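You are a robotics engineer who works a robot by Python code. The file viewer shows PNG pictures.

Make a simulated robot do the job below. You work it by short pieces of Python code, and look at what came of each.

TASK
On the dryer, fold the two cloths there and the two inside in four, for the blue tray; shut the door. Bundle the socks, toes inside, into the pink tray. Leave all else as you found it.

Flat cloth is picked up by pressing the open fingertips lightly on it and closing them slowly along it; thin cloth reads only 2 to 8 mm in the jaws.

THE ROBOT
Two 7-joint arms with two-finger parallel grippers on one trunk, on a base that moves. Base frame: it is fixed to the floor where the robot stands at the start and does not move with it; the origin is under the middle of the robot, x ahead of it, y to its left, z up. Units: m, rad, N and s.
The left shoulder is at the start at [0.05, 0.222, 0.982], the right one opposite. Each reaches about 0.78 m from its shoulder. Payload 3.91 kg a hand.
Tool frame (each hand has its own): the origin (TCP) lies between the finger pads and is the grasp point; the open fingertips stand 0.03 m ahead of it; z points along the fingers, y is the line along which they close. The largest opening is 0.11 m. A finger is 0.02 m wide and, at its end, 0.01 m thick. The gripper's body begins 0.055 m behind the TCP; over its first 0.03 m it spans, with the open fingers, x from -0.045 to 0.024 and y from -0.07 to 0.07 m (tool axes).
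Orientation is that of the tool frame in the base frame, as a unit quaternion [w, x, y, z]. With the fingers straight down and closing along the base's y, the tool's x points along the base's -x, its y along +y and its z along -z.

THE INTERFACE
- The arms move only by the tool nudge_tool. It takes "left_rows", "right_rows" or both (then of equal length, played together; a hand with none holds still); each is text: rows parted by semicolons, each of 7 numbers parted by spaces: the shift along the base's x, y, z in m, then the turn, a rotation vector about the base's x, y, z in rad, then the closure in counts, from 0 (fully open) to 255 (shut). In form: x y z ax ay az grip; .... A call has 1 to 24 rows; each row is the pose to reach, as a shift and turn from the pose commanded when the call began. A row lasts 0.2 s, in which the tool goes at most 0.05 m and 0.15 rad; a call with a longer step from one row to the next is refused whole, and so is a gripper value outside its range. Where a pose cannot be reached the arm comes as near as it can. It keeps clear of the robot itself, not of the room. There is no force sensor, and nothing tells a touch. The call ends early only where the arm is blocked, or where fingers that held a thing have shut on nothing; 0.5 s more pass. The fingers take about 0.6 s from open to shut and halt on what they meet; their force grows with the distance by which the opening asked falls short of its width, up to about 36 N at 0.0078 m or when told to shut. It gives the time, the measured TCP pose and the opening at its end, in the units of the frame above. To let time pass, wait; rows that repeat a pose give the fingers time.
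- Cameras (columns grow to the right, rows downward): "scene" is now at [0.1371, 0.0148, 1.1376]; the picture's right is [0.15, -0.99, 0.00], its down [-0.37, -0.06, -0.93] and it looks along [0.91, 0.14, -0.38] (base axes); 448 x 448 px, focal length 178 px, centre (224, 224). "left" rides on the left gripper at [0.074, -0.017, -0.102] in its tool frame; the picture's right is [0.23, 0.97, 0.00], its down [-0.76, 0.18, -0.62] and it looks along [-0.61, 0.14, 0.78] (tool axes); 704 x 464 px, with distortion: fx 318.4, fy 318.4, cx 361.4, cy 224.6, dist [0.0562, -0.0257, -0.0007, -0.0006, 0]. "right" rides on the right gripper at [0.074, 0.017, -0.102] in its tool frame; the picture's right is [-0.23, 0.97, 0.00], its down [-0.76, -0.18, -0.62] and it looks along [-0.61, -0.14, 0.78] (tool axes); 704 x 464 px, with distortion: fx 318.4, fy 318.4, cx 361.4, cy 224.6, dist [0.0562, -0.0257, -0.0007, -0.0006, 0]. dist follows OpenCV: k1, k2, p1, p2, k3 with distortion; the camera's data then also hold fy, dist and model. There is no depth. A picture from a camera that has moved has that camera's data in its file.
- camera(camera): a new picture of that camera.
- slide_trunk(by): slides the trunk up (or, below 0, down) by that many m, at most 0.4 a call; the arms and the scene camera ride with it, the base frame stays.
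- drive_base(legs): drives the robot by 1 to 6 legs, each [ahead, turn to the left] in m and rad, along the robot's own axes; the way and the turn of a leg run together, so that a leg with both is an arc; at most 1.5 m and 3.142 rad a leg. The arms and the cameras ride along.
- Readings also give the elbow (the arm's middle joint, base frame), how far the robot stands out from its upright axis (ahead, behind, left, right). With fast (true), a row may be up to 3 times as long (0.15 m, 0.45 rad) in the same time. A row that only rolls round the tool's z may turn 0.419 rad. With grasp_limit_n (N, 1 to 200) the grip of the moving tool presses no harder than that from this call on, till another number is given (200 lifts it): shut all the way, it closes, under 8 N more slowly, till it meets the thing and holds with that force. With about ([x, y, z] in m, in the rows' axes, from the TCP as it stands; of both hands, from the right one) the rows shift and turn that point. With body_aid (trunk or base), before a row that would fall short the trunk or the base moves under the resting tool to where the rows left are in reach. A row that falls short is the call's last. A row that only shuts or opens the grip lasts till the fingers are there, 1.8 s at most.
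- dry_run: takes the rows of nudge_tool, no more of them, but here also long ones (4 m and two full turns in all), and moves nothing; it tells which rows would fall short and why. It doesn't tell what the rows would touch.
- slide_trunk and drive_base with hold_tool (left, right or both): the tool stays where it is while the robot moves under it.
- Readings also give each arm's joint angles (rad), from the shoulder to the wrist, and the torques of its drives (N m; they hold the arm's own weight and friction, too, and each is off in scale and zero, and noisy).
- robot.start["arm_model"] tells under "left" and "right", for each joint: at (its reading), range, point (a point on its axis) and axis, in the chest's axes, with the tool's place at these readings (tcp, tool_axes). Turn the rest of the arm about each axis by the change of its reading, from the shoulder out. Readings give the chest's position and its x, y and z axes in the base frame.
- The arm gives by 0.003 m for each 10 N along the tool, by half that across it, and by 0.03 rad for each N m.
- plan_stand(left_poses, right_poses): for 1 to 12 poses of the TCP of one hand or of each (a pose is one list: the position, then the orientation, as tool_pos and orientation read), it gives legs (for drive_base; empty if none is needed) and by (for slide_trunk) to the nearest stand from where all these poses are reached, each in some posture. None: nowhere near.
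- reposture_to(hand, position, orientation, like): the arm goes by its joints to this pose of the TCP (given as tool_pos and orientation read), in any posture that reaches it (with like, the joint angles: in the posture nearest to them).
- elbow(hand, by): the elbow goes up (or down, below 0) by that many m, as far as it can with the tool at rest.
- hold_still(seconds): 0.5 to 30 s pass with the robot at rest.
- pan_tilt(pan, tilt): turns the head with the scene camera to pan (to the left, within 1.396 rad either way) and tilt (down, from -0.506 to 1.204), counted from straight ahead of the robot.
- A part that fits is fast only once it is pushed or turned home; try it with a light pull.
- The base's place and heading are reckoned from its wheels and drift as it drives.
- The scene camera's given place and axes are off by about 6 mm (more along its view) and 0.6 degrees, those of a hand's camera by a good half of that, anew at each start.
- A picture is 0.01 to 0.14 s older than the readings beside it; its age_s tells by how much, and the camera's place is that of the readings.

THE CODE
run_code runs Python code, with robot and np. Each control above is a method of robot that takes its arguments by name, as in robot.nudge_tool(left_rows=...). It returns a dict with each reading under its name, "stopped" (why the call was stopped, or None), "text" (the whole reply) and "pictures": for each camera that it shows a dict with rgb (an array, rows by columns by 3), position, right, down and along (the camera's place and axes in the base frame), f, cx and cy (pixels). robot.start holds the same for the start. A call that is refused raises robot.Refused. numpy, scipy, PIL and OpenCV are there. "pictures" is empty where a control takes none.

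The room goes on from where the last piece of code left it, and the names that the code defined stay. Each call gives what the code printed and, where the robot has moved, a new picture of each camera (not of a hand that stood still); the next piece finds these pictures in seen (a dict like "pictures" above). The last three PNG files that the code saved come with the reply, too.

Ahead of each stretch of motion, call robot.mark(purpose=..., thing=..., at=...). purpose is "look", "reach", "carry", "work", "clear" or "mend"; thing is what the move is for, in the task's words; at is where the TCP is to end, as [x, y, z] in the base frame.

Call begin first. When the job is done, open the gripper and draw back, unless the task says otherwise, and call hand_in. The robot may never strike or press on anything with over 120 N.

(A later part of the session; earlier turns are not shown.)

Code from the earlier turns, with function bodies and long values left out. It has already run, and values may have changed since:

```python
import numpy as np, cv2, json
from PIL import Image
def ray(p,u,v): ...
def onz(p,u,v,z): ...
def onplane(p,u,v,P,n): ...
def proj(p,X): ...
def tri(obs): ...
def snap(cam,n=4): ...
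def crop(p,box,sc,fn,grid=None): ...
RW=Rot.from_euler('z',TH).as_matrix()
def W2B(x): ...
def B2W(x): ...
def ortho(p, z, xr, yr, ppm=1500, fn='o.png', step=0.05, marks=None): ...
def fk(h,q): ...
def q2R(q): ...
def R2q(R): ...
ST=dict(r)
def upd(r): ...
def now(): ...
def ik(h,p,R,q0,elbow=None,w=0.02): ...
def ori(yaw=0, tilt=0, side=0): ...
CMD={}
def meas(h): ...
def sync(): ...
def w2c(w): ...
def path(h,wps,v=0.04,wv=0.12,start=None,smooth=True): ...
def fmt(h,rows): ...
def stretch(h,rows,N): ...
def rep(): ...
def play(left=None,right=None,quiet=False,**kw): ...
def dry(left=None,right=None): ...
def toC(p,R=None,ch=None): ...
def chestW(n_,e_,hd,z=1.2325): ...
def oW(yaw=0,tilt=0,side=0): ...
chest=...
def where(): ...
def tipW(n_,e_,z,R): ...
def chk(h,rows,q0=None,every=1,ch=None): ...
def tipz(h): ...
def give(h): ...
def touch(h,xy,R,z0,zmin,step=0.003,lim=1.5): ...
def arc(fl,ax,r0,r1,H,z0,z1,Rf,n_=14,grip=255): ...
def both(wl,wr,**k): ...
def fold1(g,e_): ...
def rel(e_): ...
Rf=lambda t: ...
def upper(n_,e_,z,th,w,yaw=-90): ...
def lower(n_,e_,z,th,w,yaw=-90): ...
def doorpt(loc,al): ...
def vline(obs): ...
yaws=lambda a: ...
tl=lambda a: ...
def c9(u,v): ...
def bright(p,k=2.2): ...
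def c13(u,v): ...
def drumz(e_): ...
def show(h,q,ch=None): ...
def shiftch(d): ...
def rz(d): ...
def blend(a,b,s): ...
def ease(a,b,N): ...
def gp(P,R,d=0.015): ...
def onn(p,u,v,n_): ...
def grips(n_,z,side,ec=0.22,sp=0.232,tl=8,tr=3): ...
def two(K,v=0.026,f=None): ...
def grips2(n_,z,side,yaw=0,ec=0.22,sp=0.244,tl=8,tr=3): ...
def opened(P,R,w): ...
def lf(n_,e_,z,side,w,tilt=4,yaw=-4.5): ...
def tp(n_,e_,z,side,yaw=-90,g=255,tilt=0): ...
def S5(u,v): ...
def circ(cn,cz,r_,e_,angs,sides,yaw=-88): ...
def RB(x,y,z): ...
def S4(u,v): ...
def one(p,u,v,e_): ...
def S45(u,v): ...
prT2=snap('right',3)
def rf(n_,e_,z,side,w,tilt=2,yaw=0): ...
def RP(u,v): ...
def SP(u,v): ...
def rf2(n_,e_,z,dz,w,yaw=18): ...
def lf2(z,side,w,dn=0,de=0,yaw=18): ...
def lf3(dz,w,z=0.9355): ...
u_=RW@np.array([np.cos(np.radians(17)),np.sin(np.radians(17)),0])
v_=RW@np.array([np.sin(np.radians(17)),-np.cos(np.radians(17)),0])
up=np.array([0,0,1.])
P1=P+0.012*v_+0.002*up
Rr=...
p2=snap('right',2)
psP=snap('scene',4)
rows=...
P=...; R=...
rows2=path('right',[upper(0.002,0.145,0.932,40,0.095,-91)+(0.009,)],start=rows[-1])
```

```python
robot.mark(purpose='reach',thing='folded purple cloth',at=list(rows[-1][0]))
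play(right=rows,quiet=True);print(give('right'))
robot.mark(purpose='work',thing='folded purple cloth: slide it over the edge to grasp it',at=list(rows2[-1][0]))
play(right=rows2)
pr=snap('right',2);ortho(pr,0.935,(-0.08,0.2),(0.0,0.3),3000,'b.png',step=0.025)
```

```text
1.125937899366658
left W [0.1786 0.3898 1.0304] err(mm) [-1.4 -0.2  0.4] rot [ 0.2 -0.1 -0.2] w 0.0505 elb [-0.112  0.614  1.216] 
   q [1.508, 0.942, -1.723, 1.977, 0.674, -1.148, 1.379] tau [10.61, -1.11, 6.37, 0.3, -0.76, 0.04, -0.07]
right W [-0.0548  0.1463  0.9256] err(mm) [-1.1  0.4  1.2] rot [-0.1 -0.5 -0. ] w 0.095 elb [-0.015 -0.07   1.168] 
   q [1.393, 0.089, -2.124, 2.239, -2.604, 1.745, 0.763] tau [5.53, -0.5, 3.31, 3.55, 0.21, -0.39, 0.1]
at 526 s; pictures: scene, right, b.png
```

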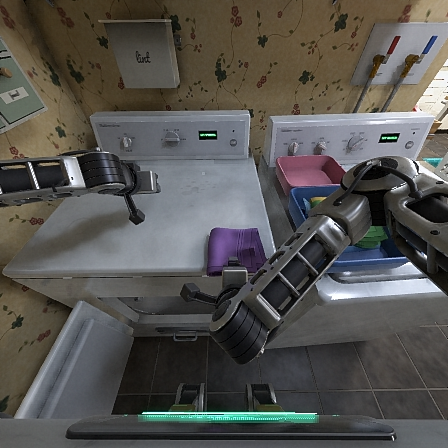

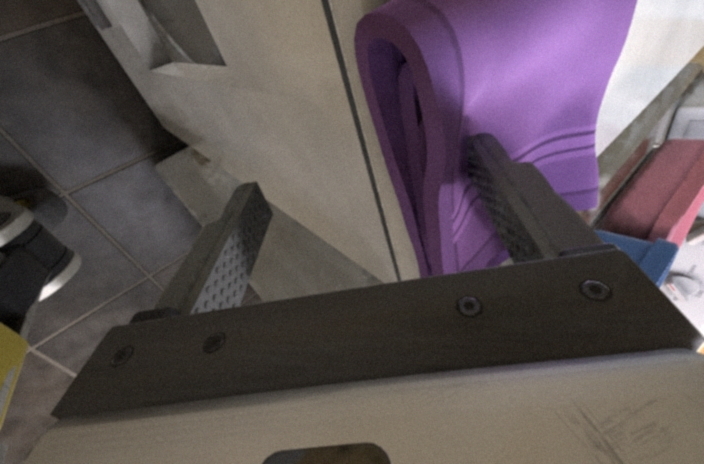

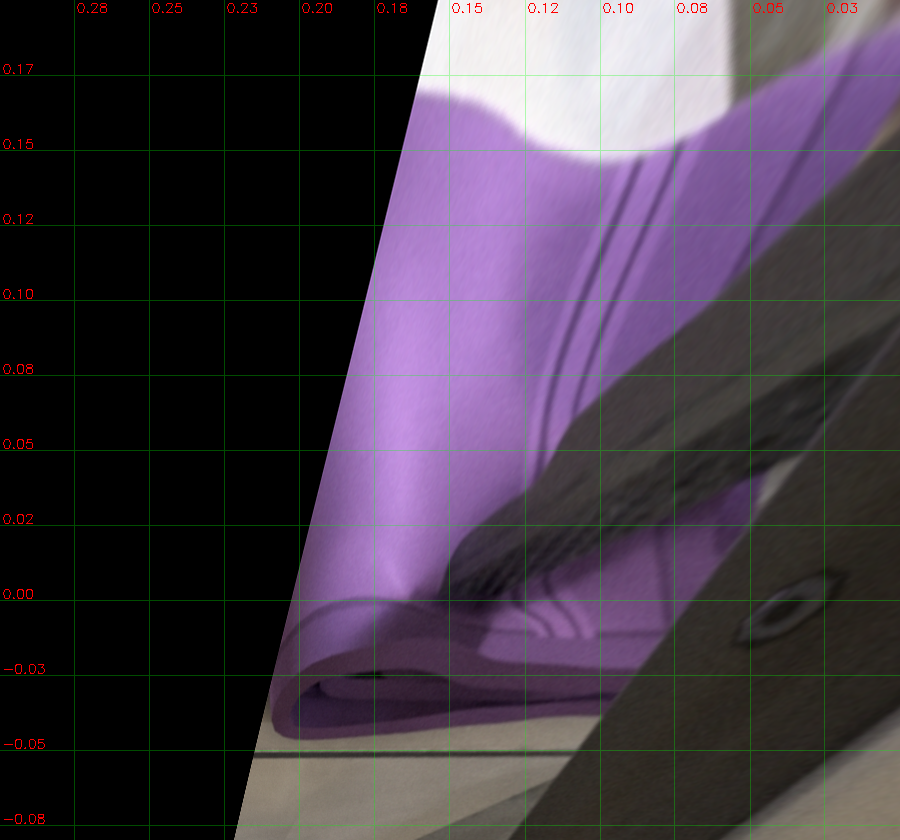

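```python
ep=0.145
rows=[upper(0.003,ep,0.932+dz,40,w_,-91) for w_,dz in [(0.08,0),(0.066,0),(0.052,0),(0.04,0),(0.03,0.001),(0.022,0.002),(0.015,0.003)]]
P,R,_=upper(0.003,ep,0.935,40,0.012,-91);rows+=[(P,R,255)]*3
robot.mark(purpose='reach',thing='folded purple cloth',at=list(P))
play(right=rows,quiet=True);print(ST['right_width'])
pr0=snap('right',1);Image.fromarray(pr0['rgb']).save('a.png')
if ST['right_width']>0.009:
    rows=path('right',[tp(0.0,0.145,0.97,42,-91)+(0.02,),tp(0.06,0.13,1.07,44,-91)+(0.03,),tp(0.16,0.06,1.14,46,-90),tp(0.19,-0.05,1.155,48,-88),tp(0.19,-0.158,1.15,50,-88)],v=0.034)
    r=dry(None,rows)
    if 'every row' in r['text']:
        robot.mark(purpose='carry',thing='folded purple cloth to the blue tray',at=list(tp(0.085,-0.16,1.02,45)[0]))
        play(right=rows)
        pr=snap('right',1);ps=snap('scene',2);crop(ps,(270,110,438,290),5,'b.png')
```

```text
0.01
every row is in reach
left W [0.1787 0.3898 1.0302] err(mm) [-1.3 -0.2  0.2] rot [ 0.2 -0.1 -0.2] w 0.0505 elb [-0.112  0.614  1.216] 
   q [1.508, 0.942, -1.723, 1.977, 0.675, -1.148, 1.377] tau [11.24, -0.58, 6.29, 0.47, -0.77, 0.0, -0.13]
right W [ 0.1658 -0.1587  1.1698] err(mm) [-1.2  0.1  0.5] rot [-0.2 -0.  -0.1] w 0.0097 elb [-0.208 -0.338  1.262] 
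   q [1.913, 1.278, -1.751, 2.007, -2.033, 1.012, -0.728] tau [6.46, -2.53, 5.65, -0.77, -0.63, -0.81, 0.11]
at 534 s; pictures: scene, right, a.png, b.png
```

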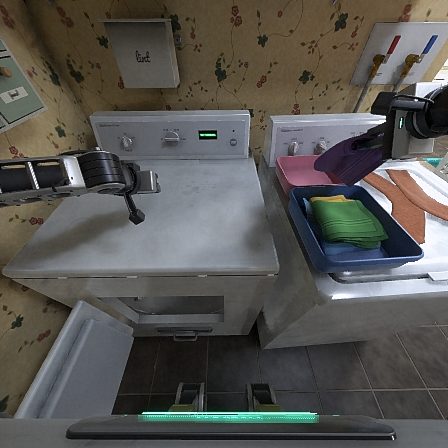

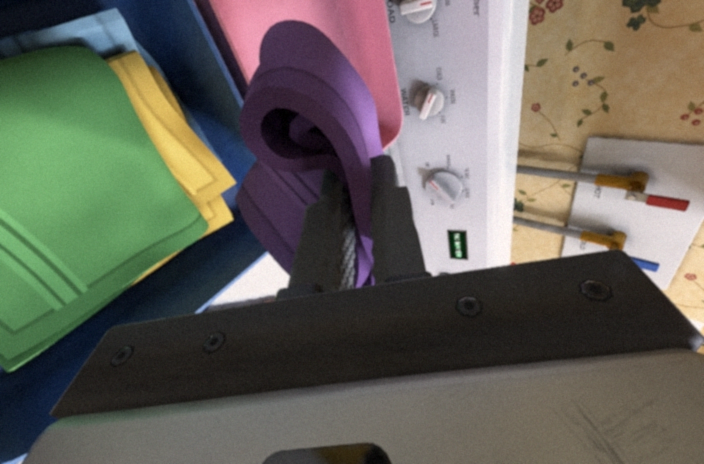

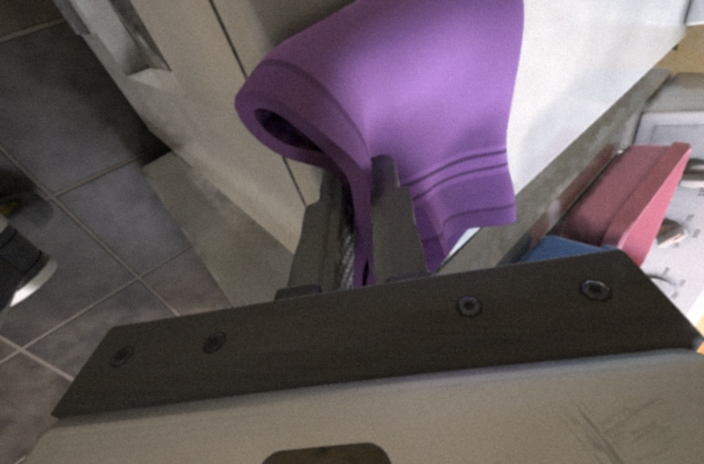

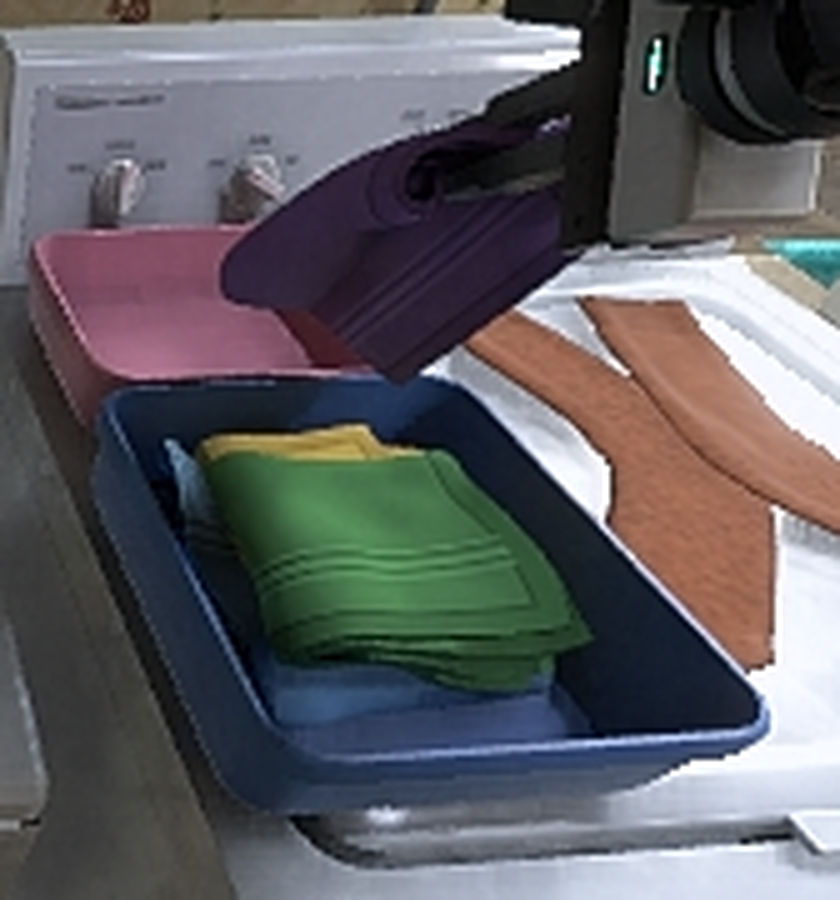

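```python
def S5(u,v): return (ps,270+u/5,110+v/5)
for nm,o in [('pl',[S5(225,290),(pr,283,22)]),('pr',[S5(395,384),(pr,238,195)]),('g far r',[S5(450,452),(pr,207,224),(prT2,352,213)]),('g far l',[S5(208,458),(pr,88,47),(prT2,295,63)]),('g near r',[S5(593,640),(pr,9,372)]),('y far r',[S5(365,425),(pr,236,183),(prT2,386,185)]),('g near l',[S5(280,660),(prT2,114,124)])]:
    X,e_=tri(o);print(nm,B2W(X).round(3),np.round(e_,4))
```

```text
pl [ 0.234 -0.101  1.063] [0.0049 0.0049]
pr [ 0.175 -0.19   1.035] [0.0007 0.0007]
g far r [ 0.152 -0.214  1.006] [0.0106 0.0037 0.0068]
g far l [ 0.151 -0.088  1.003] [0.0019 0.0011 0.0011]
g near r [ 0.019 -0.226  1.003] [0.002 0.002]
y far r [ 0.195 -0.203  0.99 ] [0.0027 0.0018 0.0011]
g near l [ 0.023 -0.09   0.982] [0.0008 0.0008]
at 534 s; pictures: none, as the robot has not moved
```

```python
w=[tp(0.196,-0.157,1.128,60,-88)]+circ(0.195,1.005,0.111,-0.157,[12,25,40,55,68,79,85],[60,60,57,53,50,48,47])
rows=path('right',w,v=0.016)
chk('right',rows,every=3);r=dry(None,rows)
if 'every row' in r['text']:
    play(right=rows)
    pr=snap('right',1);ps=snap('scene',2);crop(ps,(270,130,438,290),5,'b.png')
```

```text
0 [ 0.169 -0.158  1.156] [ 1.86  1.31 -1.77  2.05 -2.2   0.92 -0.63] err 0.0000 0.000 elb [-0.21 -0.34  1.25]
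3 [ 0.146 -0.158  1.129] [ 1.76  1.4  -1.8   2.18 -2.47  0.84 -0.45] err 0.0000 0.000 elb [-0.24 -0.35  1.24]
6 [ 0.11  -0.158  1.113] [ 1.74  1.5  -1.82  2.3  -2.5   0.86 -0.44] err 0.0000 0.000 elb [-0.27 -0.35  1.23]
9 [ 0.08  -0.158  1.087] [ 1.72  1.56 -1.85  2.37 -2.45  0.89 -0.48] err 0.0000 0.000 elb [-0.28 -0.36  1.23]
12 [ 0.066 -0.158  1.056] [ 1.68  1.57 -1.89  2.37 -2.48  0.89 -0.47] err 0.0000 0.000 elb [-0.29 -0.36  1.23]
14 [ 0.062 -0.158  1.035] [ 1.64  1.55 -1.92  2.36 -2.51  0.87 -0.44] err 0.0000 0.000 elb [-0.28 -0.36  1.23]
every row is in reach
left W [0.1786 0.3899 1.0302] err(mm) [-1.4 -0.1  0.2] rot [ 0.2 -0.1 -0.2] w 0.0505 elb [-0.112  0.614  1.216] 
   q [1.508, 0.942, -1.723, 1.977, 0.675, -1.148, 1.377] tau [11.28, -0.56, 6.33, 0.6, -0.74, -0.05, -0.07]
right W [ 0.0611 -0.158   1.0354] err(mm) [-1.4 -0.2  0.3] rot [-0.2 -0.2  0.1] w 0.0097 elb [-0.285 -0.355  1.225] 
   q [1.576, 1.557, -1.861, 2.363, -2.52, 0.871, -0.44] tau [2.91, 0.92, 3.94, 1.21, -0.29, -0.21, 0.09]
at 538 s; pictures: scene, right, b.png
```

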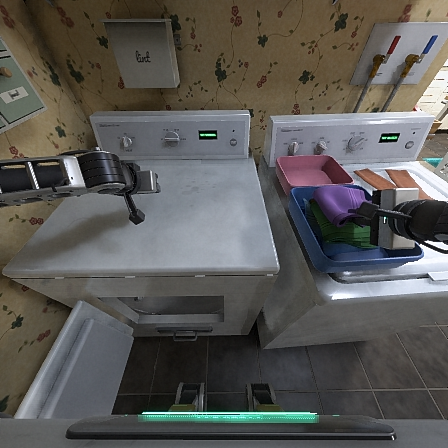

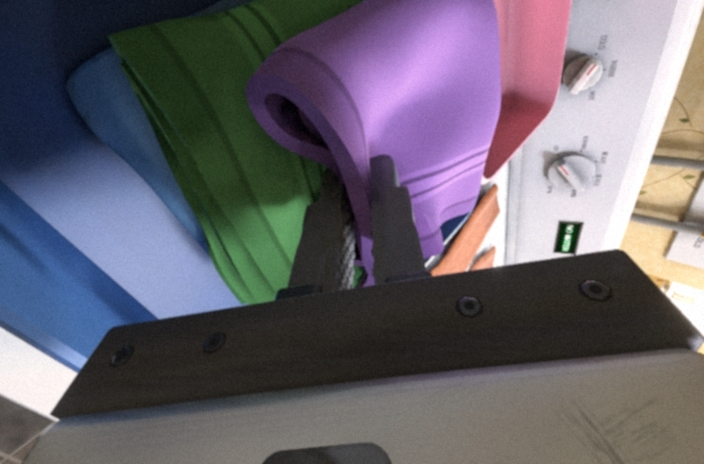

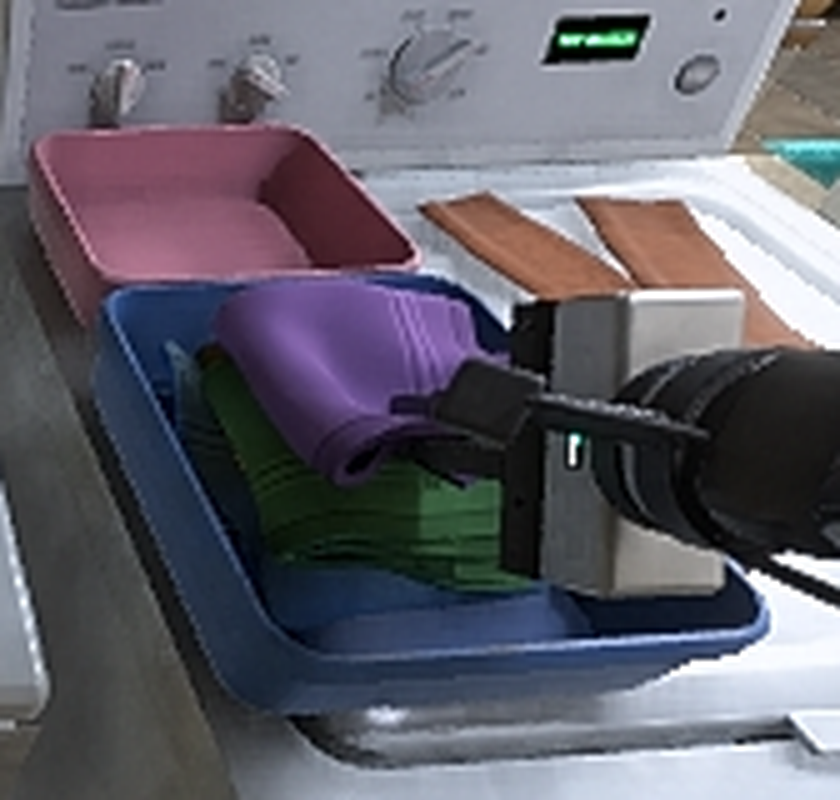

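```python
e_=-0.157
w=[lower(0.079,e_,1.013,47,0.028,-88)+(0.02,3),lower(0.04,e_,1.018,43,0.028,-88)+(0.01,),lower(0.03,e_,1.05,30,0.028,-88)+(0.02,),lower(0.08,e_,1.10,15,0.035,-88)+(0.035,)]
rows=path('right',w);r=dry(None,rows)
if 'every row' in r['text']:
    robot.mark(purpose='clear',thing='folded purple cloth',at=list(rows[-1][0]))
    play(right=rows)
    pr=snap('right',2);ps=snap('scene',4);crop(ps,(270,130,438,290),5,'b.png')
```

```text
every row is in reach
left W [0.1785 0.3897 1.0304] err(mm) [-1.5 -0.3  0.4] rot [ 0.2 -0.1 -0.2] w 0.0505 elb [-0.112  0.614  1.215] 
   q [1.503, 0.942, -1.716, 1.977, 0.675, -1.152, 1.374] tau [11.09, 0.08, 6.25, 0.6, -0.7, 0.02, -0.04]
right W [ 0.0872 -0.1565  1.1339] err(mm) [-1.9  0.2  0.4] rot [ 0.  -0.2  0.2] w 0.0354 elb [-0.19  -0.33   1.272] 
   q [1.925, 1.206, -1.7, 1.918, -1.545, 1.511, -0.902] tau [6.09, -1.82, 4.9, -0.61, -0.23, -0.39, 0.17]
at 541 s; pictures: scene, right, b.png
```

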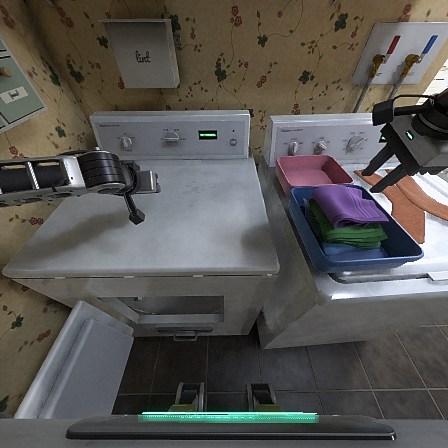

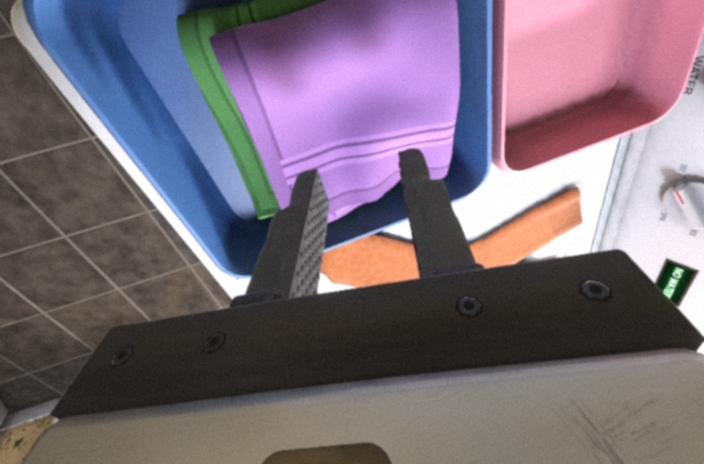

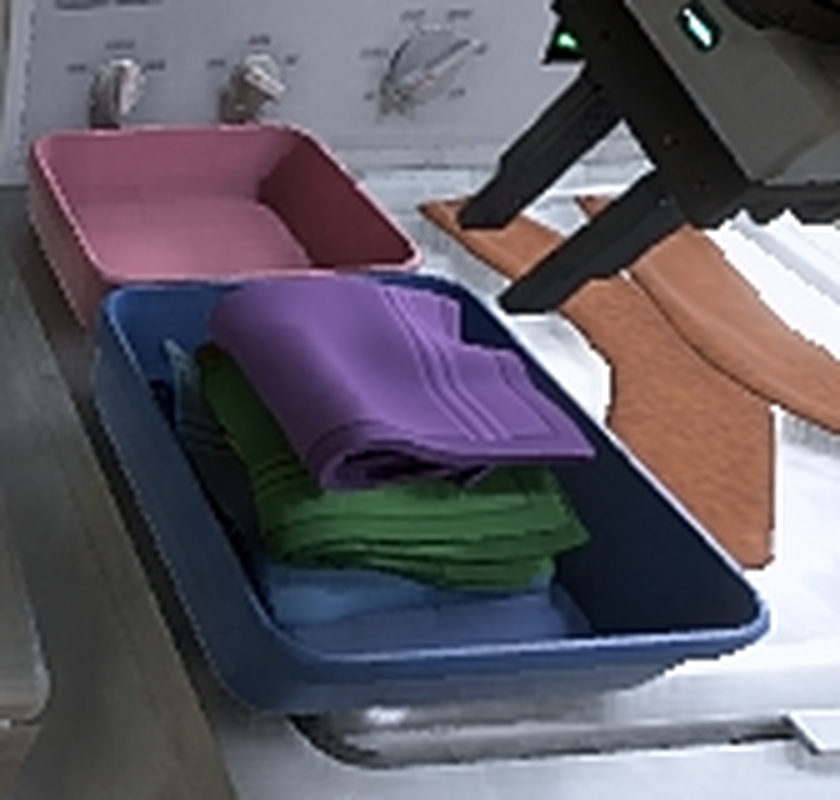

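```python
ps=snap('scene',8);crop(bright(ps,1.5),(305,178,400,250),10,'b.png');crop(pr,(170,0,500,260),3,'a.png')
```

```text
at 541 s; pictures: b.png, a.png
```

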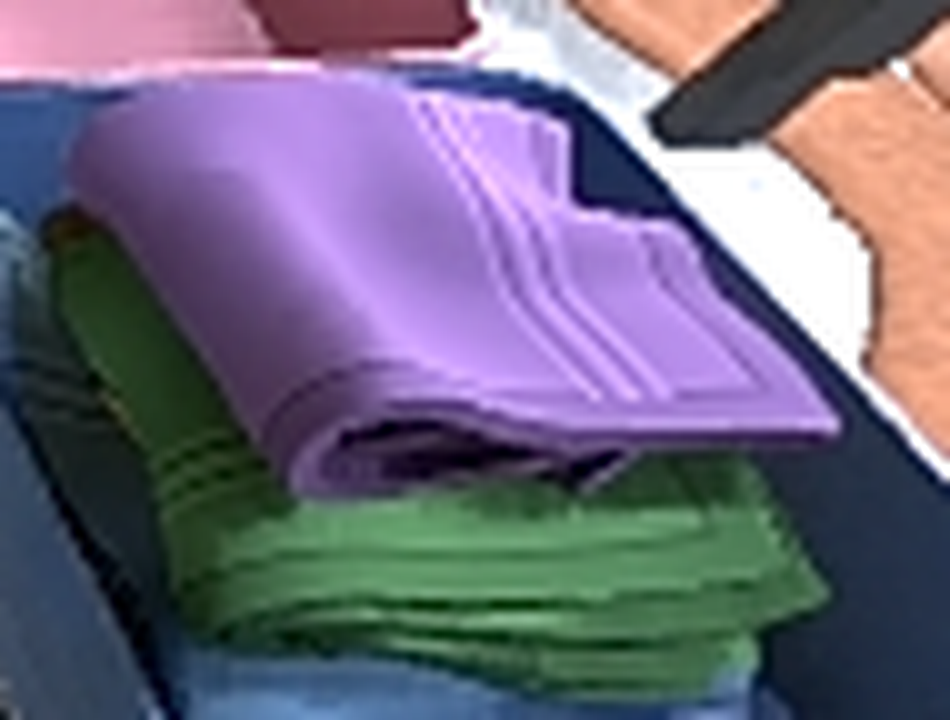

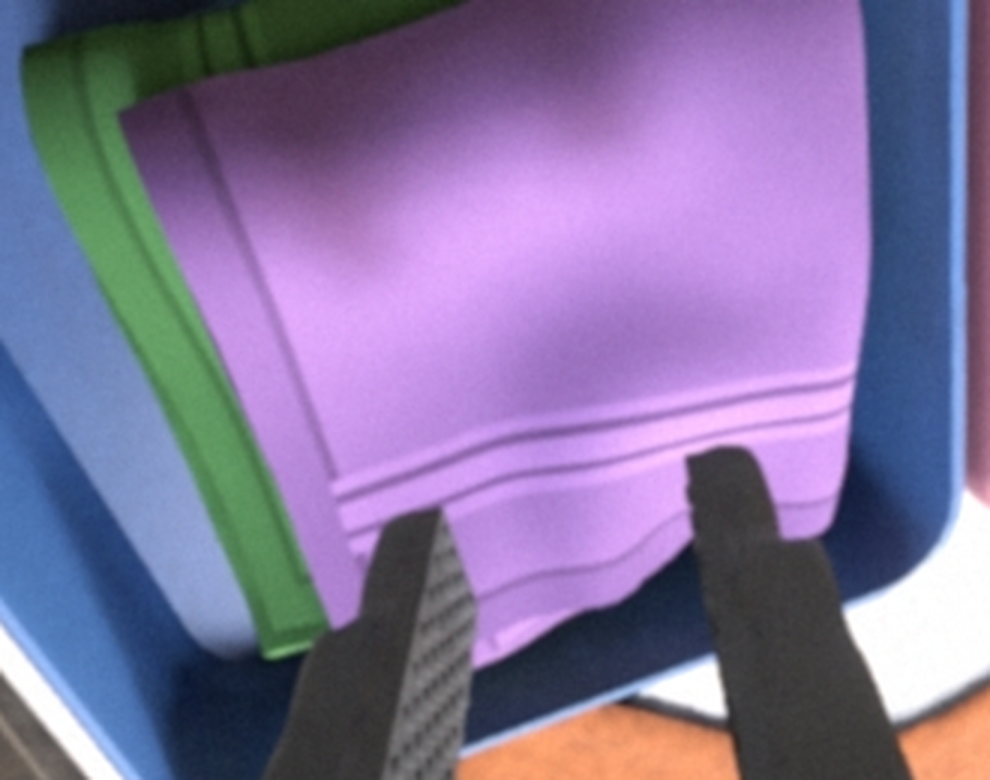

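```python
Rv=oW(-80,-80,0)
rows=path('right',[(W2B([0.085,-0.25,1.12]),oW(-85,-35,8),w2c(0.09),0.04),(W2B([0.075,-0.335,1.055]),Rv,w2c(0.11),0.04)],wv=0.14)
chk('right',rows,every=3);r=dry(None,rows)
if 'every row' in r['text']:
    robot.mark(purpose='look',thing='open side of the purple cloth',at=list(rows[-1][0]))
    play(right=rows)
    prV=snap('right',4);crop(bright(prV,1.3),(200,0,520,240),3.1,'a.png')
```

```text
0 [ 0.088 -0.175  1.131] [ 1.9   1.26 -1.69  1.83 -1.44  1.47 -1.04] err 0.0000 0.000 elb [-0.2  -0.34  1.26]
3 [ 0.086 -0.231  1.123] [ 1.8   1.34 -1.67  1.5  -1.06  1.5  -1.45] err 0.0000 0.000 elb [-0.22 -0.34  1.25]
6 [ 0.082 -0.278  1.098] [ 1.6   1.24 -1.67  1.   -0.67  1.73 -1.85] err 0.0000 0.000 elb [-0.19 -0.33  1.23]
8 [ 0.078 -0.307  1.077] [ 1.66  0.99 -2.38  0.52 -0.01  2.   -2.22] err 0.0051 0.029 elb [-0.13 -0.3   1.23]
9 [ 0.077 -0.321  1.066] [ 1.58  1.04 -2.27  0.54  0.    2.   -2.21] err 0.0203 0.118 elb [-0.14 -0.31  1.22]
10 [ 0.075 -0.335  1.055] [ 1.47  1.09 -2.12  0.56  0.    2.   -2.19] err 0.0355 0.208 elb [-0.16 -0.31  1.21]
right hand would fall short: row 9, 10, 11 (row 9: joint 6 at its end (1 is at the shoulder); short by 0.006 m and 0.052 rad; no clear posture reaches the last pose from here; it does with the base 0.3 m ahead and 0.0 to the left; with body_aid the robot looks for a place from which the rows are in reach)
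at 541 s; pictures: scene
```

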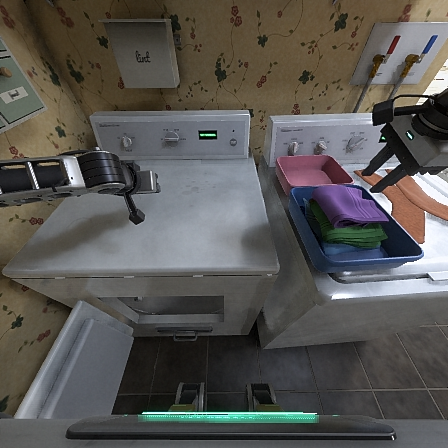

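```python
c,Rc=chest();q0=np.array(ST['right_joint angles'])
tgt=W2B([0.10,-0.21,1.02])
for P,R in [(W2B([0.0,-0.30,1.07]),oW(45,45,0)),(W2B([0.02,-0.31,1.07]),oW(50,40,0)),(W2B([0.02,-0.30,1.06]),oW(-50,-40,50)),(W2B([0.02,-0.29,1.045]),oW(-45,-55,55)),(W2B([0.03,-0.30,1.05]),oW(-30,0,55))]:
    rows=path('right',[(P,R,0)],v=0.04,wv=0.14);q=q0
    for PP,RR,g in rows: q,ep_,er,pts=ik('right',*toC(PP,RR,(c,Rc)),q,w=0.01)
    cam=P+R@np.array([0.074,0.017,-0.102]);d=R.T@(tgt-cam);x=d@np.array([-0.23,0.97,0]);y=d@np.array([-0.76,-0.18,-0.62]);z=d@np.array([-0.61,-0.14,0.78])
    print(q.round(2),round(ep_,4),round(er,3),'cam',B2W(cam).round(3),'px',round(361+318*x/z),round(225+318*y/z),'toolz',(R[:,2]@RW).round(2))
```

```text
[-0.18  2.32 -0.79  1.79 -2.63 -0.85 -2.18] 0.0 0.0 cam [-0.1   -0.376  1.09 ] px 370 179 toolz [ 0.5   0.5  -0.71]
[-0.36  2.37 -0.69  1.66 -2.64 -0.93 -2.15] 0.0 0.0 cam [-0.072 -0.393  1.101] px 384 189 toolz [ 0.41  0.49 -0.77]
[ 1.73  1.62 -1.98  1.35 -0.44  1.37 -2.48] 0.0 0.0 cam [-0.035 -0.338  1.168] px 428 116 toolz [ 0.32  0.81 -0.49]
[ 1.54  1.5  -1.99  1.19 -0.16  1.51 -2.51] 0.0 0.0 cam [-0.02  -0.354  1.147] px 447 134 toolz [ 0.25  0.91 -0.33]
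[ 2.55  1.8  -2.56  1.48 -0.81  1.3  -2.99] 0.0013 0.007 cam [-0.071 -0.327  1.122] px 424 126 toolz [ 0.41  0.71 -0.57]
at 541 s; pictures: none, as the robot has not moved
```

```python
Rv=oW(-38,-15,62)
rows=path('right',[(W2B([0.05,-0.25,1.12]),oW(-65,-15,40),w2c(0.06),0.04),(W2B([0.025,-0.305,1.05]),Rv,w2c(0.07),0.04)],wv=0.14)
P,R,g=rows[-1]
print('cam',B2W(P+R@np.array([0.074,0.017,-0.102])),'low finger',B2W(P+0.03*R[:,2]-0.045*R[:,1]),'body',[B2W(P+R@np.array([x,-0.07,z])).round(3) for x in (-0.045,0.024) for z in (-0.055,-0.1)])
chk('right',rows,every=3);r=dry(None,rows)
if 'every row' in r['text']:
    robot.mark(purpose='look',thing='open side of the purple cloth',at=list(rows[-1][0]))
    play(right=rows)
    prV=snap('right',4);crop(bright(prV,1.3),(260,0,580,240),3.1,'a.png')
```

```text
cam [-0.069  -0.3357  1.1299] low finger [ 0.0173 -0.2922  0.998 ] body [array([ 0.002, -0.39 ,  1.004]), array([-0.018, -0.425,  1.024]), array([-0.051, -0.349,  1.021]), array([-0.071, -0.384,  1.042])]
0 [ 0.081 -0.175  1.131] [ 1.91  1.33 -1.69  1.95 -1.53  1.41 -1.04] err 0.0000 0.000 elb [-0.22 -0.34  1.26]
3 [ 0.058 -0.231  1.123] [ 1.89  1.65 -1.72  1.92 -1.29  1.15 -1.61] err 0.0000 0.000 elb [-0.31 -0.36  1.23]
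6 [ 0.038 -0.278  1.085] [ 1.91  1.77 -1.94  1.68 -0.8   1.08 -2.42] err 0.0000 0.000 elb [-0.34 -0.35  1.21]
8 [ 0.025 -0.305  1.05 ] [ 1.91  1.69 -2.18  1.4  -0.4   1.23 -2.99] err 0.0000 0.000 elb [-0.32 -0.36  1.21]
every row is in reach
left W [0.1789 0.3899 1.0302] err(mm) [-1.1 -0.1  0.2] rot [ 0.2 -0.1 -0.2] w 0.0505 elb [-0.113  0.615  1.215] 
   q [1.503, 0.942, -1.716, 1.977, 0.675, -1.152, 1.374] tau [11.41, -0.81, 6.2, 0.56, -0.83, 0.04, -0.08]
right W [ 0.0239 -0.3048  1.0499] err(mm) [-1.1  0.2 -0.1] rot [ 0.1 -0.1  0.1] w 0.0694 elb [-0.321 -0.356  1.218] 
   q [1.796, 1.681, -2.084, 1.403, -0.382, 1.23, -3.005] tau [2.72, -2.17, 5.14, 0.76, 0.65, 0.14, 0.17]
at 544 s; pictures: scene, right, a.png
```

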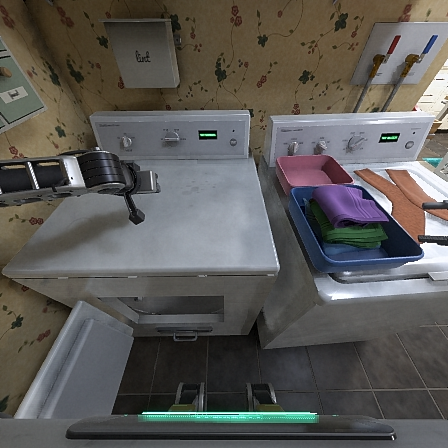

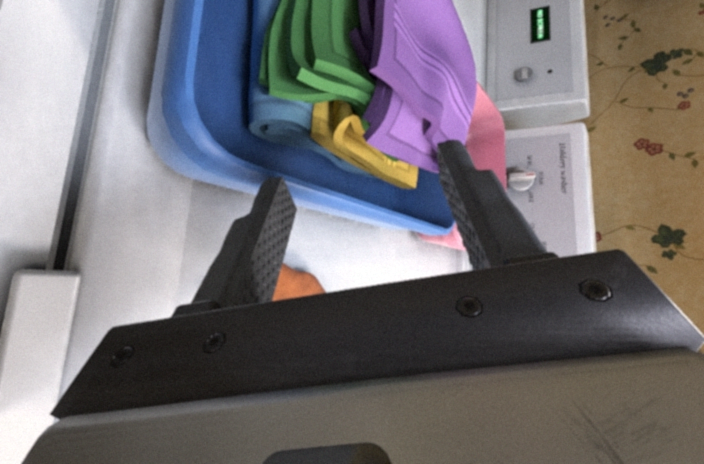

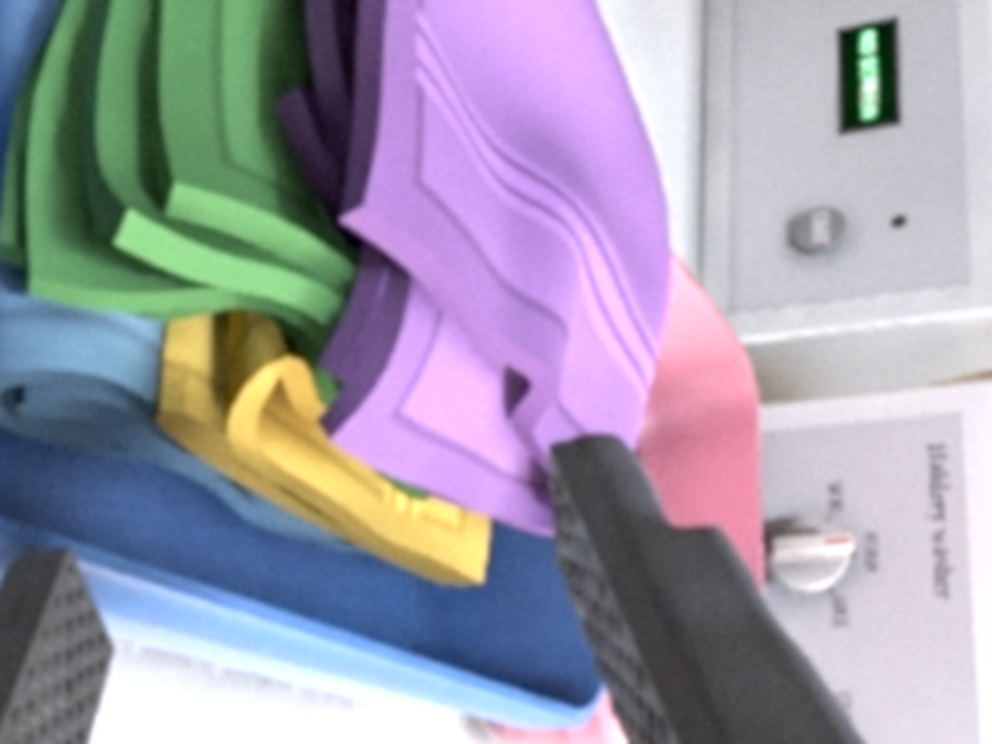

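```python
ps=snap('scene',6)
def RV(u,v): return (prV,260+u/3.1,v/3.1)
X,e_=tri([RV(342,217),(ps,388.8,221.2)]);T=B2W(X);print('top',T,e_)
X,e_=tri([RV(420,178),(ps,381.8,217)]);print('top hem',B2W(X),e_)
X,e_=tri([RV(285,100),(ps,363.3,227)]);print('bottom',B2W(X),e_)
X,e_=tri([RV(172,200),(ps,388,238)]);print('green top',B2W(X),e_)
for z in (1.0,1.01,1.02): print('third',B2W(onz(*RV(330,432),z)),proj(ps,onz(*RV(330,432),z)))
```

```text
top [ 0.042  -0.2216  1.0344] [0.001959229853065232, 0.0019592298530654146]
top hem [ 0.053  -0.2085  1.0396] [0.00017196073297046365, 0.00017196073297059023]
bottom [ 0.0482 -0.1805  1.0089] [0.0002639030838554417, 0.0002639030838553308]
green top [ 0.0184 -0.2223  1.0099] [0.003607127332227596, 0.0036071273322277287]
third [ 0.0808 -0.2338  1.    ] [[375.0728 219.7511]]
third [ 0.0692 -0.2416  1.01  ] [[383.2519 220.4337]]
third [ 0.0577 -0.2495  1.02  ] [[391.9982 221.1636]]
at 544 s; pictures: none, as the robot has not moved
```

```python
g_=w2c(0.026)
w=[tp(0.06,-0.285,1.06,54,-70,g_)+(0.03,),tp(0.07,-0.255,1.04,54,-88,g_)+(0.02,),tp(0.07,-0.211,1.039,54,-88,g_)+(0.012,)]
rows=path('right',w,wv=0.14);chk('right',rows,every=3);r=dry(None,rows)
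if 'every row' in r['text']:
    robot.mark(purpose='mend',thing='purple cloth: take its corner to refold it',at=list(rows[-1][0]))
    play(right=rows)
    pr=snap('right',2);crop(bright(pr,1.2),(220,20,520,260),3.1,'a.png')
```

```text
0 [ 0.027 -0.303  1.056] [ 1.79  1.76 -2.01  1.53 -0.5   1.08 -2.88] err 0.0000 0.000 elb [-0.34 -0.35  1.21]
3 [ 0.035 -0.296  1.072] [ 1.66  1.91 -1.8   1.89 -0.95  0.68 -2.39] err 0.0000 0.000 elb [-0.39 -0.34  1.22]
6 [ 0.043 -0.268  1.064] [ 1.59  1.91 -1.79  2.17 -1.91  0.48 -1.3 ] err 0.0000 0.000 elb [-0.39 -0.34  1.22]
9 [ 0.046 -0.234  1.057] [ 1.72  1.85 -1.95  2.3  -2.37  0.62 -0.79] err 0.0000 0.000 elb [-0.37 -0.35  1.21]
11 [ 0.046 -0.212  1.057] [ 1.75  1.82 -1.99  2.35 -2.47  0.68 -0.67] err 0.0000 0.000 elb [-0.36 -0.35  1.21]
every row is in reach
left W [0.1787 0.39   1.0302] err(mm) [-1.3 -0.   0.2] rot [ 0.2 -0.1 -0.2] w 0.0505 elb [-0.112  0.614  1.215] 
   q [1.503, 0.942, -1.716, 1.977, 0.675, -1.152, 1.374] tau [11.8, -0.27, 6.44, 1.13, -0.73, 0.1, -0.09]
right W [ 0.0444 -0.2118  1.0568] err(mm) [-1.3  0.1  0.2] rot [-0.1 -0.2 -0.1] w 0.0254 elb [-0.359 -0.351  1.222] 
   q [1.613, 1.81, -1.874, 2.36, -2.501, 0.656, -0.62] tau [1.95, -0.47, 4.29, 1.6, -0.41, -0.67, 0.17]
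at 546 s; pictures: scene, right, a.png
```

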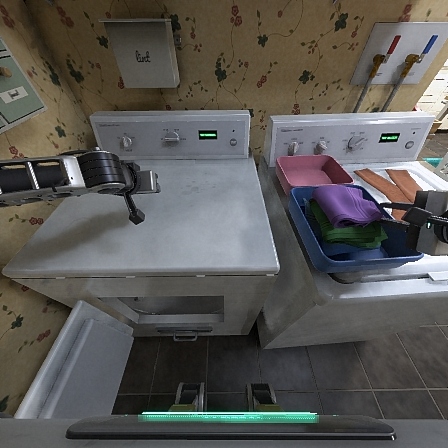

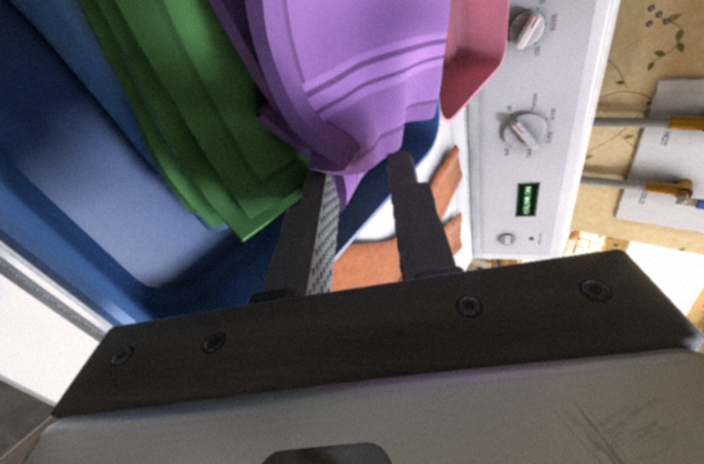

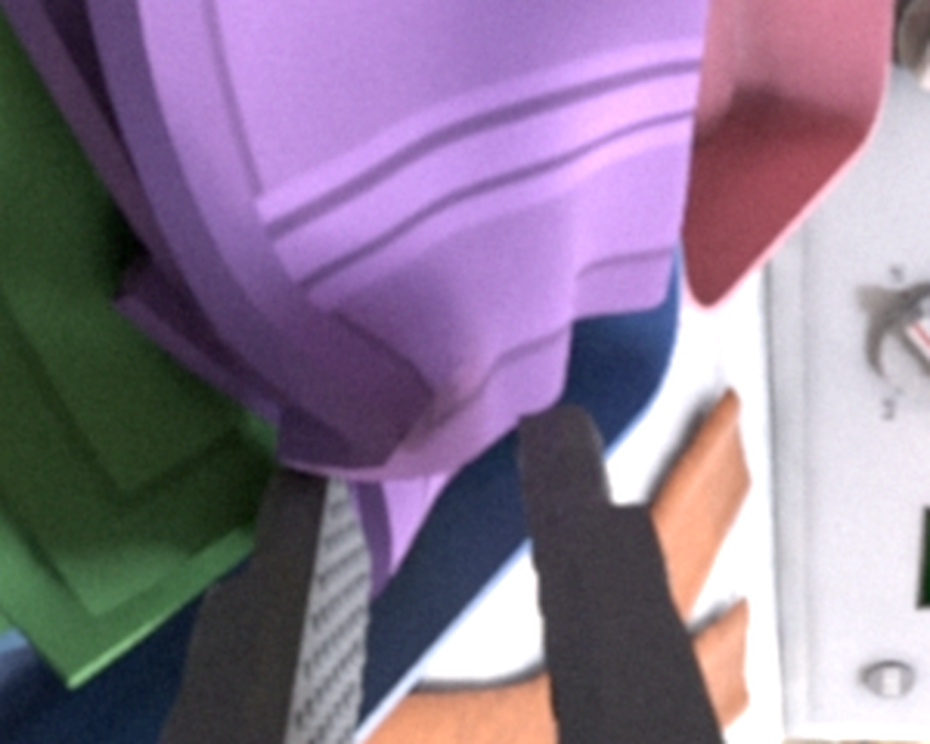

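```python
g_=w2c(0.03)
w=[tp(0.068,-0.235,1.033,56,-88,g_)+(0.015,),tp(0.066,-0.233,1.027,56,-88,g_)+(0.015,),tp(0.068,-0.209,1.027,56,-88,g_)+(0.01,)]
rows=path('right',w,wv=0.14)
play(right=rows,quiet=True)
pr=snap('right',2);crop(bright(pr,1.2),(220,20,520,260),3.1,'a.png')
```

```text
at 548 s; pictures: scene, right, a.png
```

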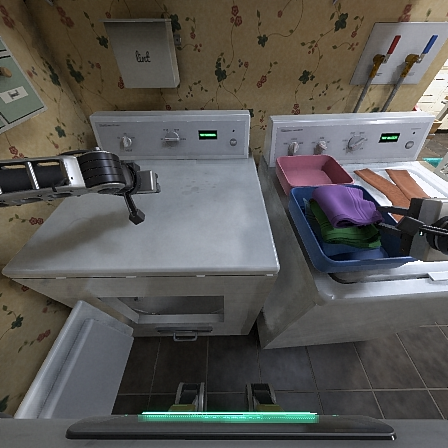

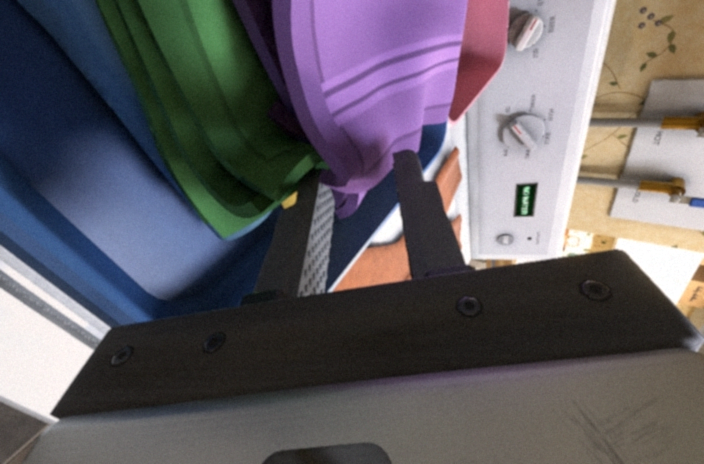

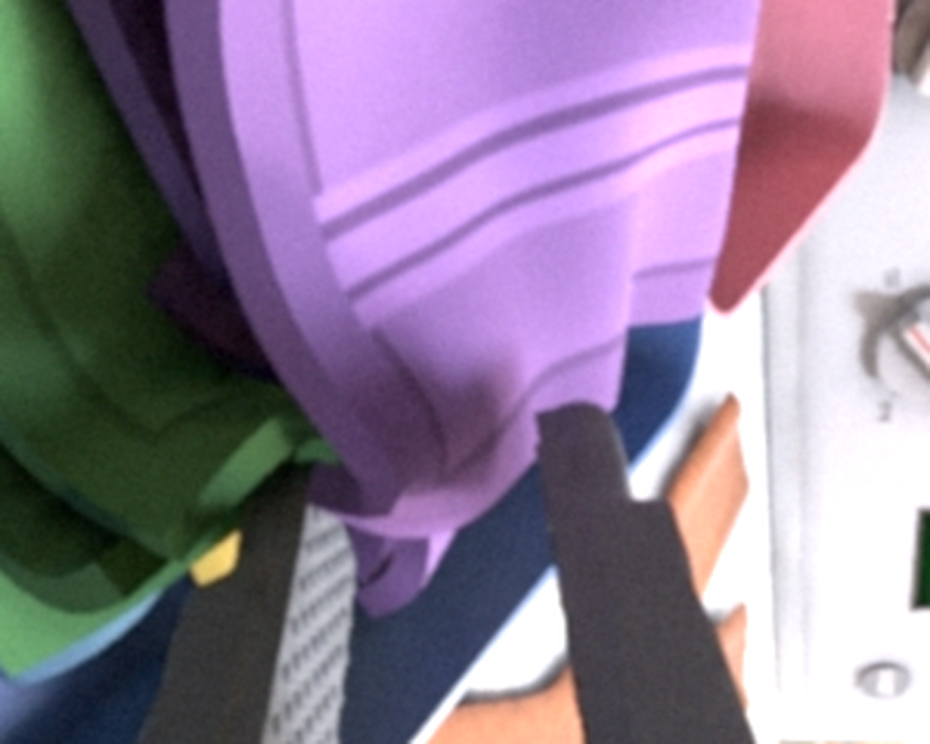

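```python
g_=w2c(0.032)
w=[tp(0.06,-0.225,1.036,55,-88,g_)+(0.012,),tp(0.033,-0.222,1.036,54,-88,g_)+(0.012,),tp(0.033,-0.207,1.033,54,-88,g_)+(0.012,)]
rows=path('right',w,wv=0.14);chk('right',rows,every=3);r=dry(None,rows)
if 'every row' in r['text']:
    play(right=rows,quiet=True)
    pr=snap('right',2);crop(bright(pr,1.2),(220,20,520,260),3.1,'a.png');ps=snap('scene',6);crop(bright(ps,1.5),(305,178,410,260),9,'b.png')
```

```text
0 [ 0.039 -0.218  1.048] [ 1.6   1.84 -1.92  2.35 -2.58  0.6  -0.58] err 0.0000 0.000 elb [-0.37 -0.35  1.22]
3 [ 0.018 -0.224  1.053] [ 1.56  1.93 -1.86  2.4  -2.48  0.59 -0.69] err 0.0000 0.000 elb [-0.39 -0.34  1.23]
6 [ 0.009 -0.208  1.051] [ 1.58  1.93 -1.9   2.46 -2.56  0.63 -0.62] err 0.0000 0.000 elb [-0.4  -0.34  1.22]
every row is in reach
at 550 s; pictures: scene, right, a.png, b.png
```

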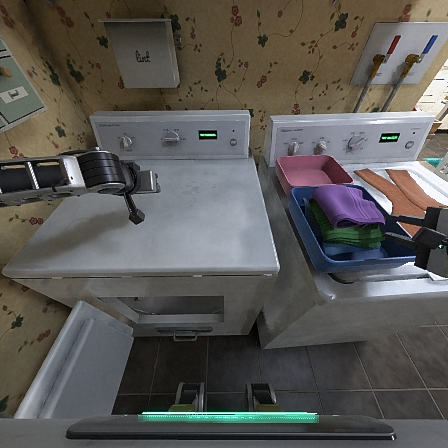

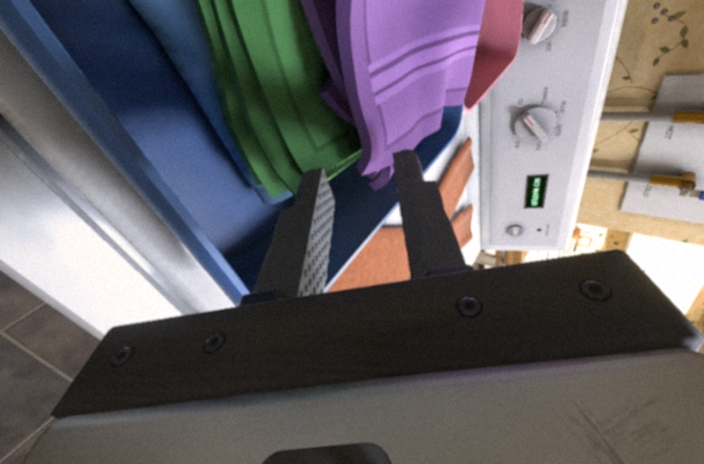

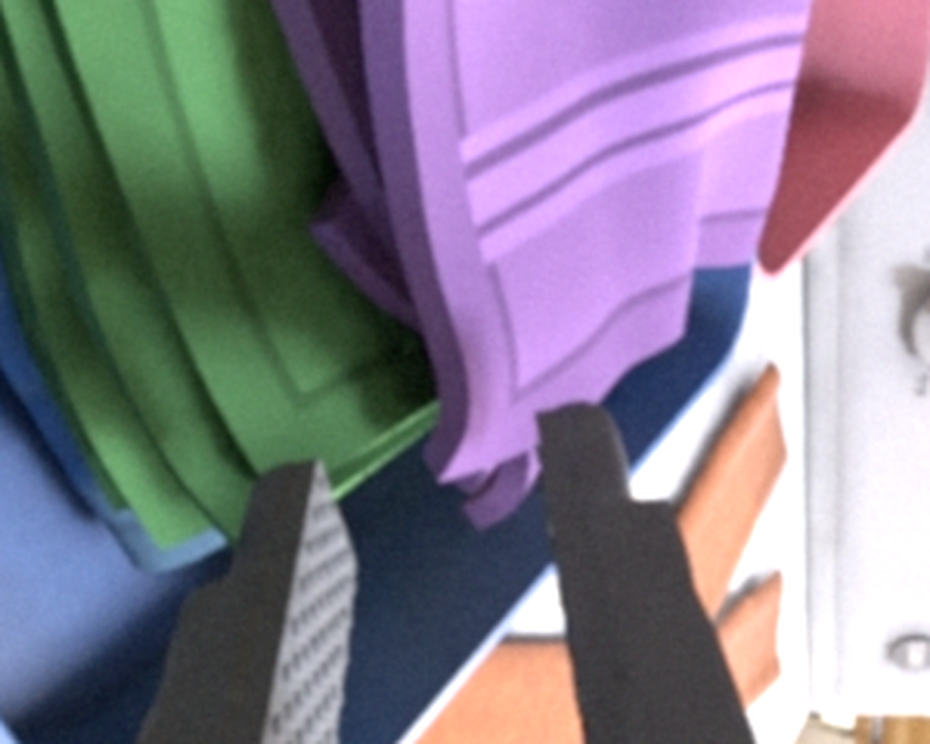

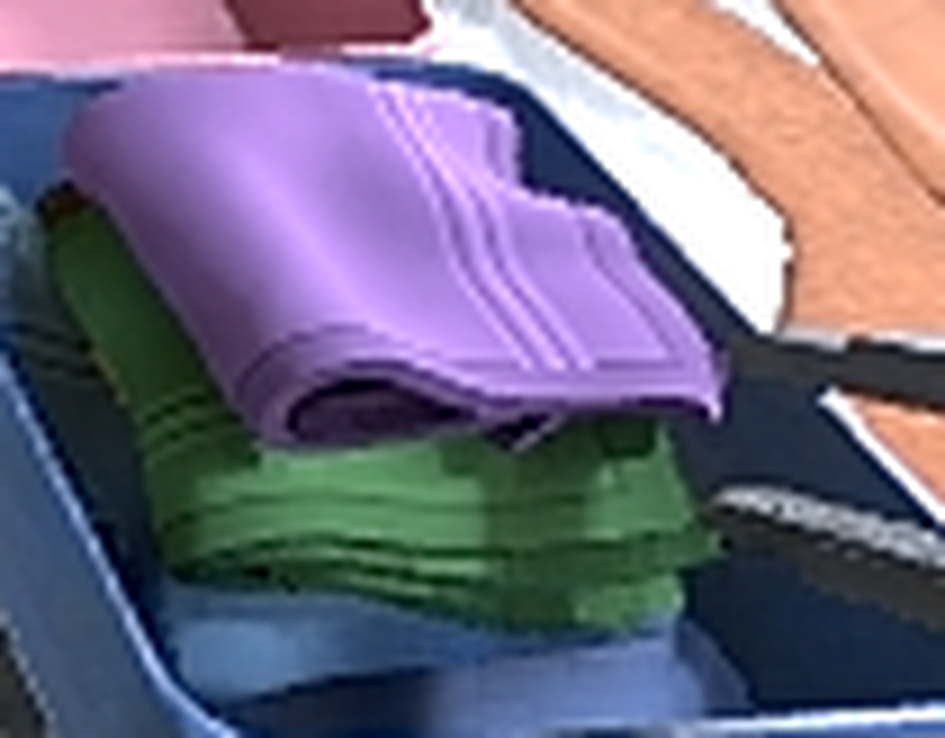

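```python
X,e_=tri([(pr,220+440/3.1,20+478/3.1),(ps,305+716/9,178+420/9)]);print(B2W(X),e_)
X,e_=tri([(pr,220+517/3.1,20+398/3.1),(ps,305+690/9,178+365/9)]);print(B2W(X),e_)
w=[tp(0.071,-0.208,1.031,56,-88,g_)+(0.01,),tp(0.071,-0.208,1.032,56,-88,255)+(0.02,4),tp(0.071,-0.208,1.032,56,-88,255)]
play(right=path('right',w),quiet=True);print(ST['right_width'])
pr=snap('right',2);crop(bright(pr,1.2),(220,20,520,260),3.1,'a.png')
```

```text
[ 0.0344 -0.2081  1.0325] [0.0007513906621222417, 0.0007513906621220666]
[ 0.0423 -0.1977  1.0442] [0.0012616492359636172, 0.0012616492359637018]
0.0086
at 552 s; pictures: scene, right, a.png
```

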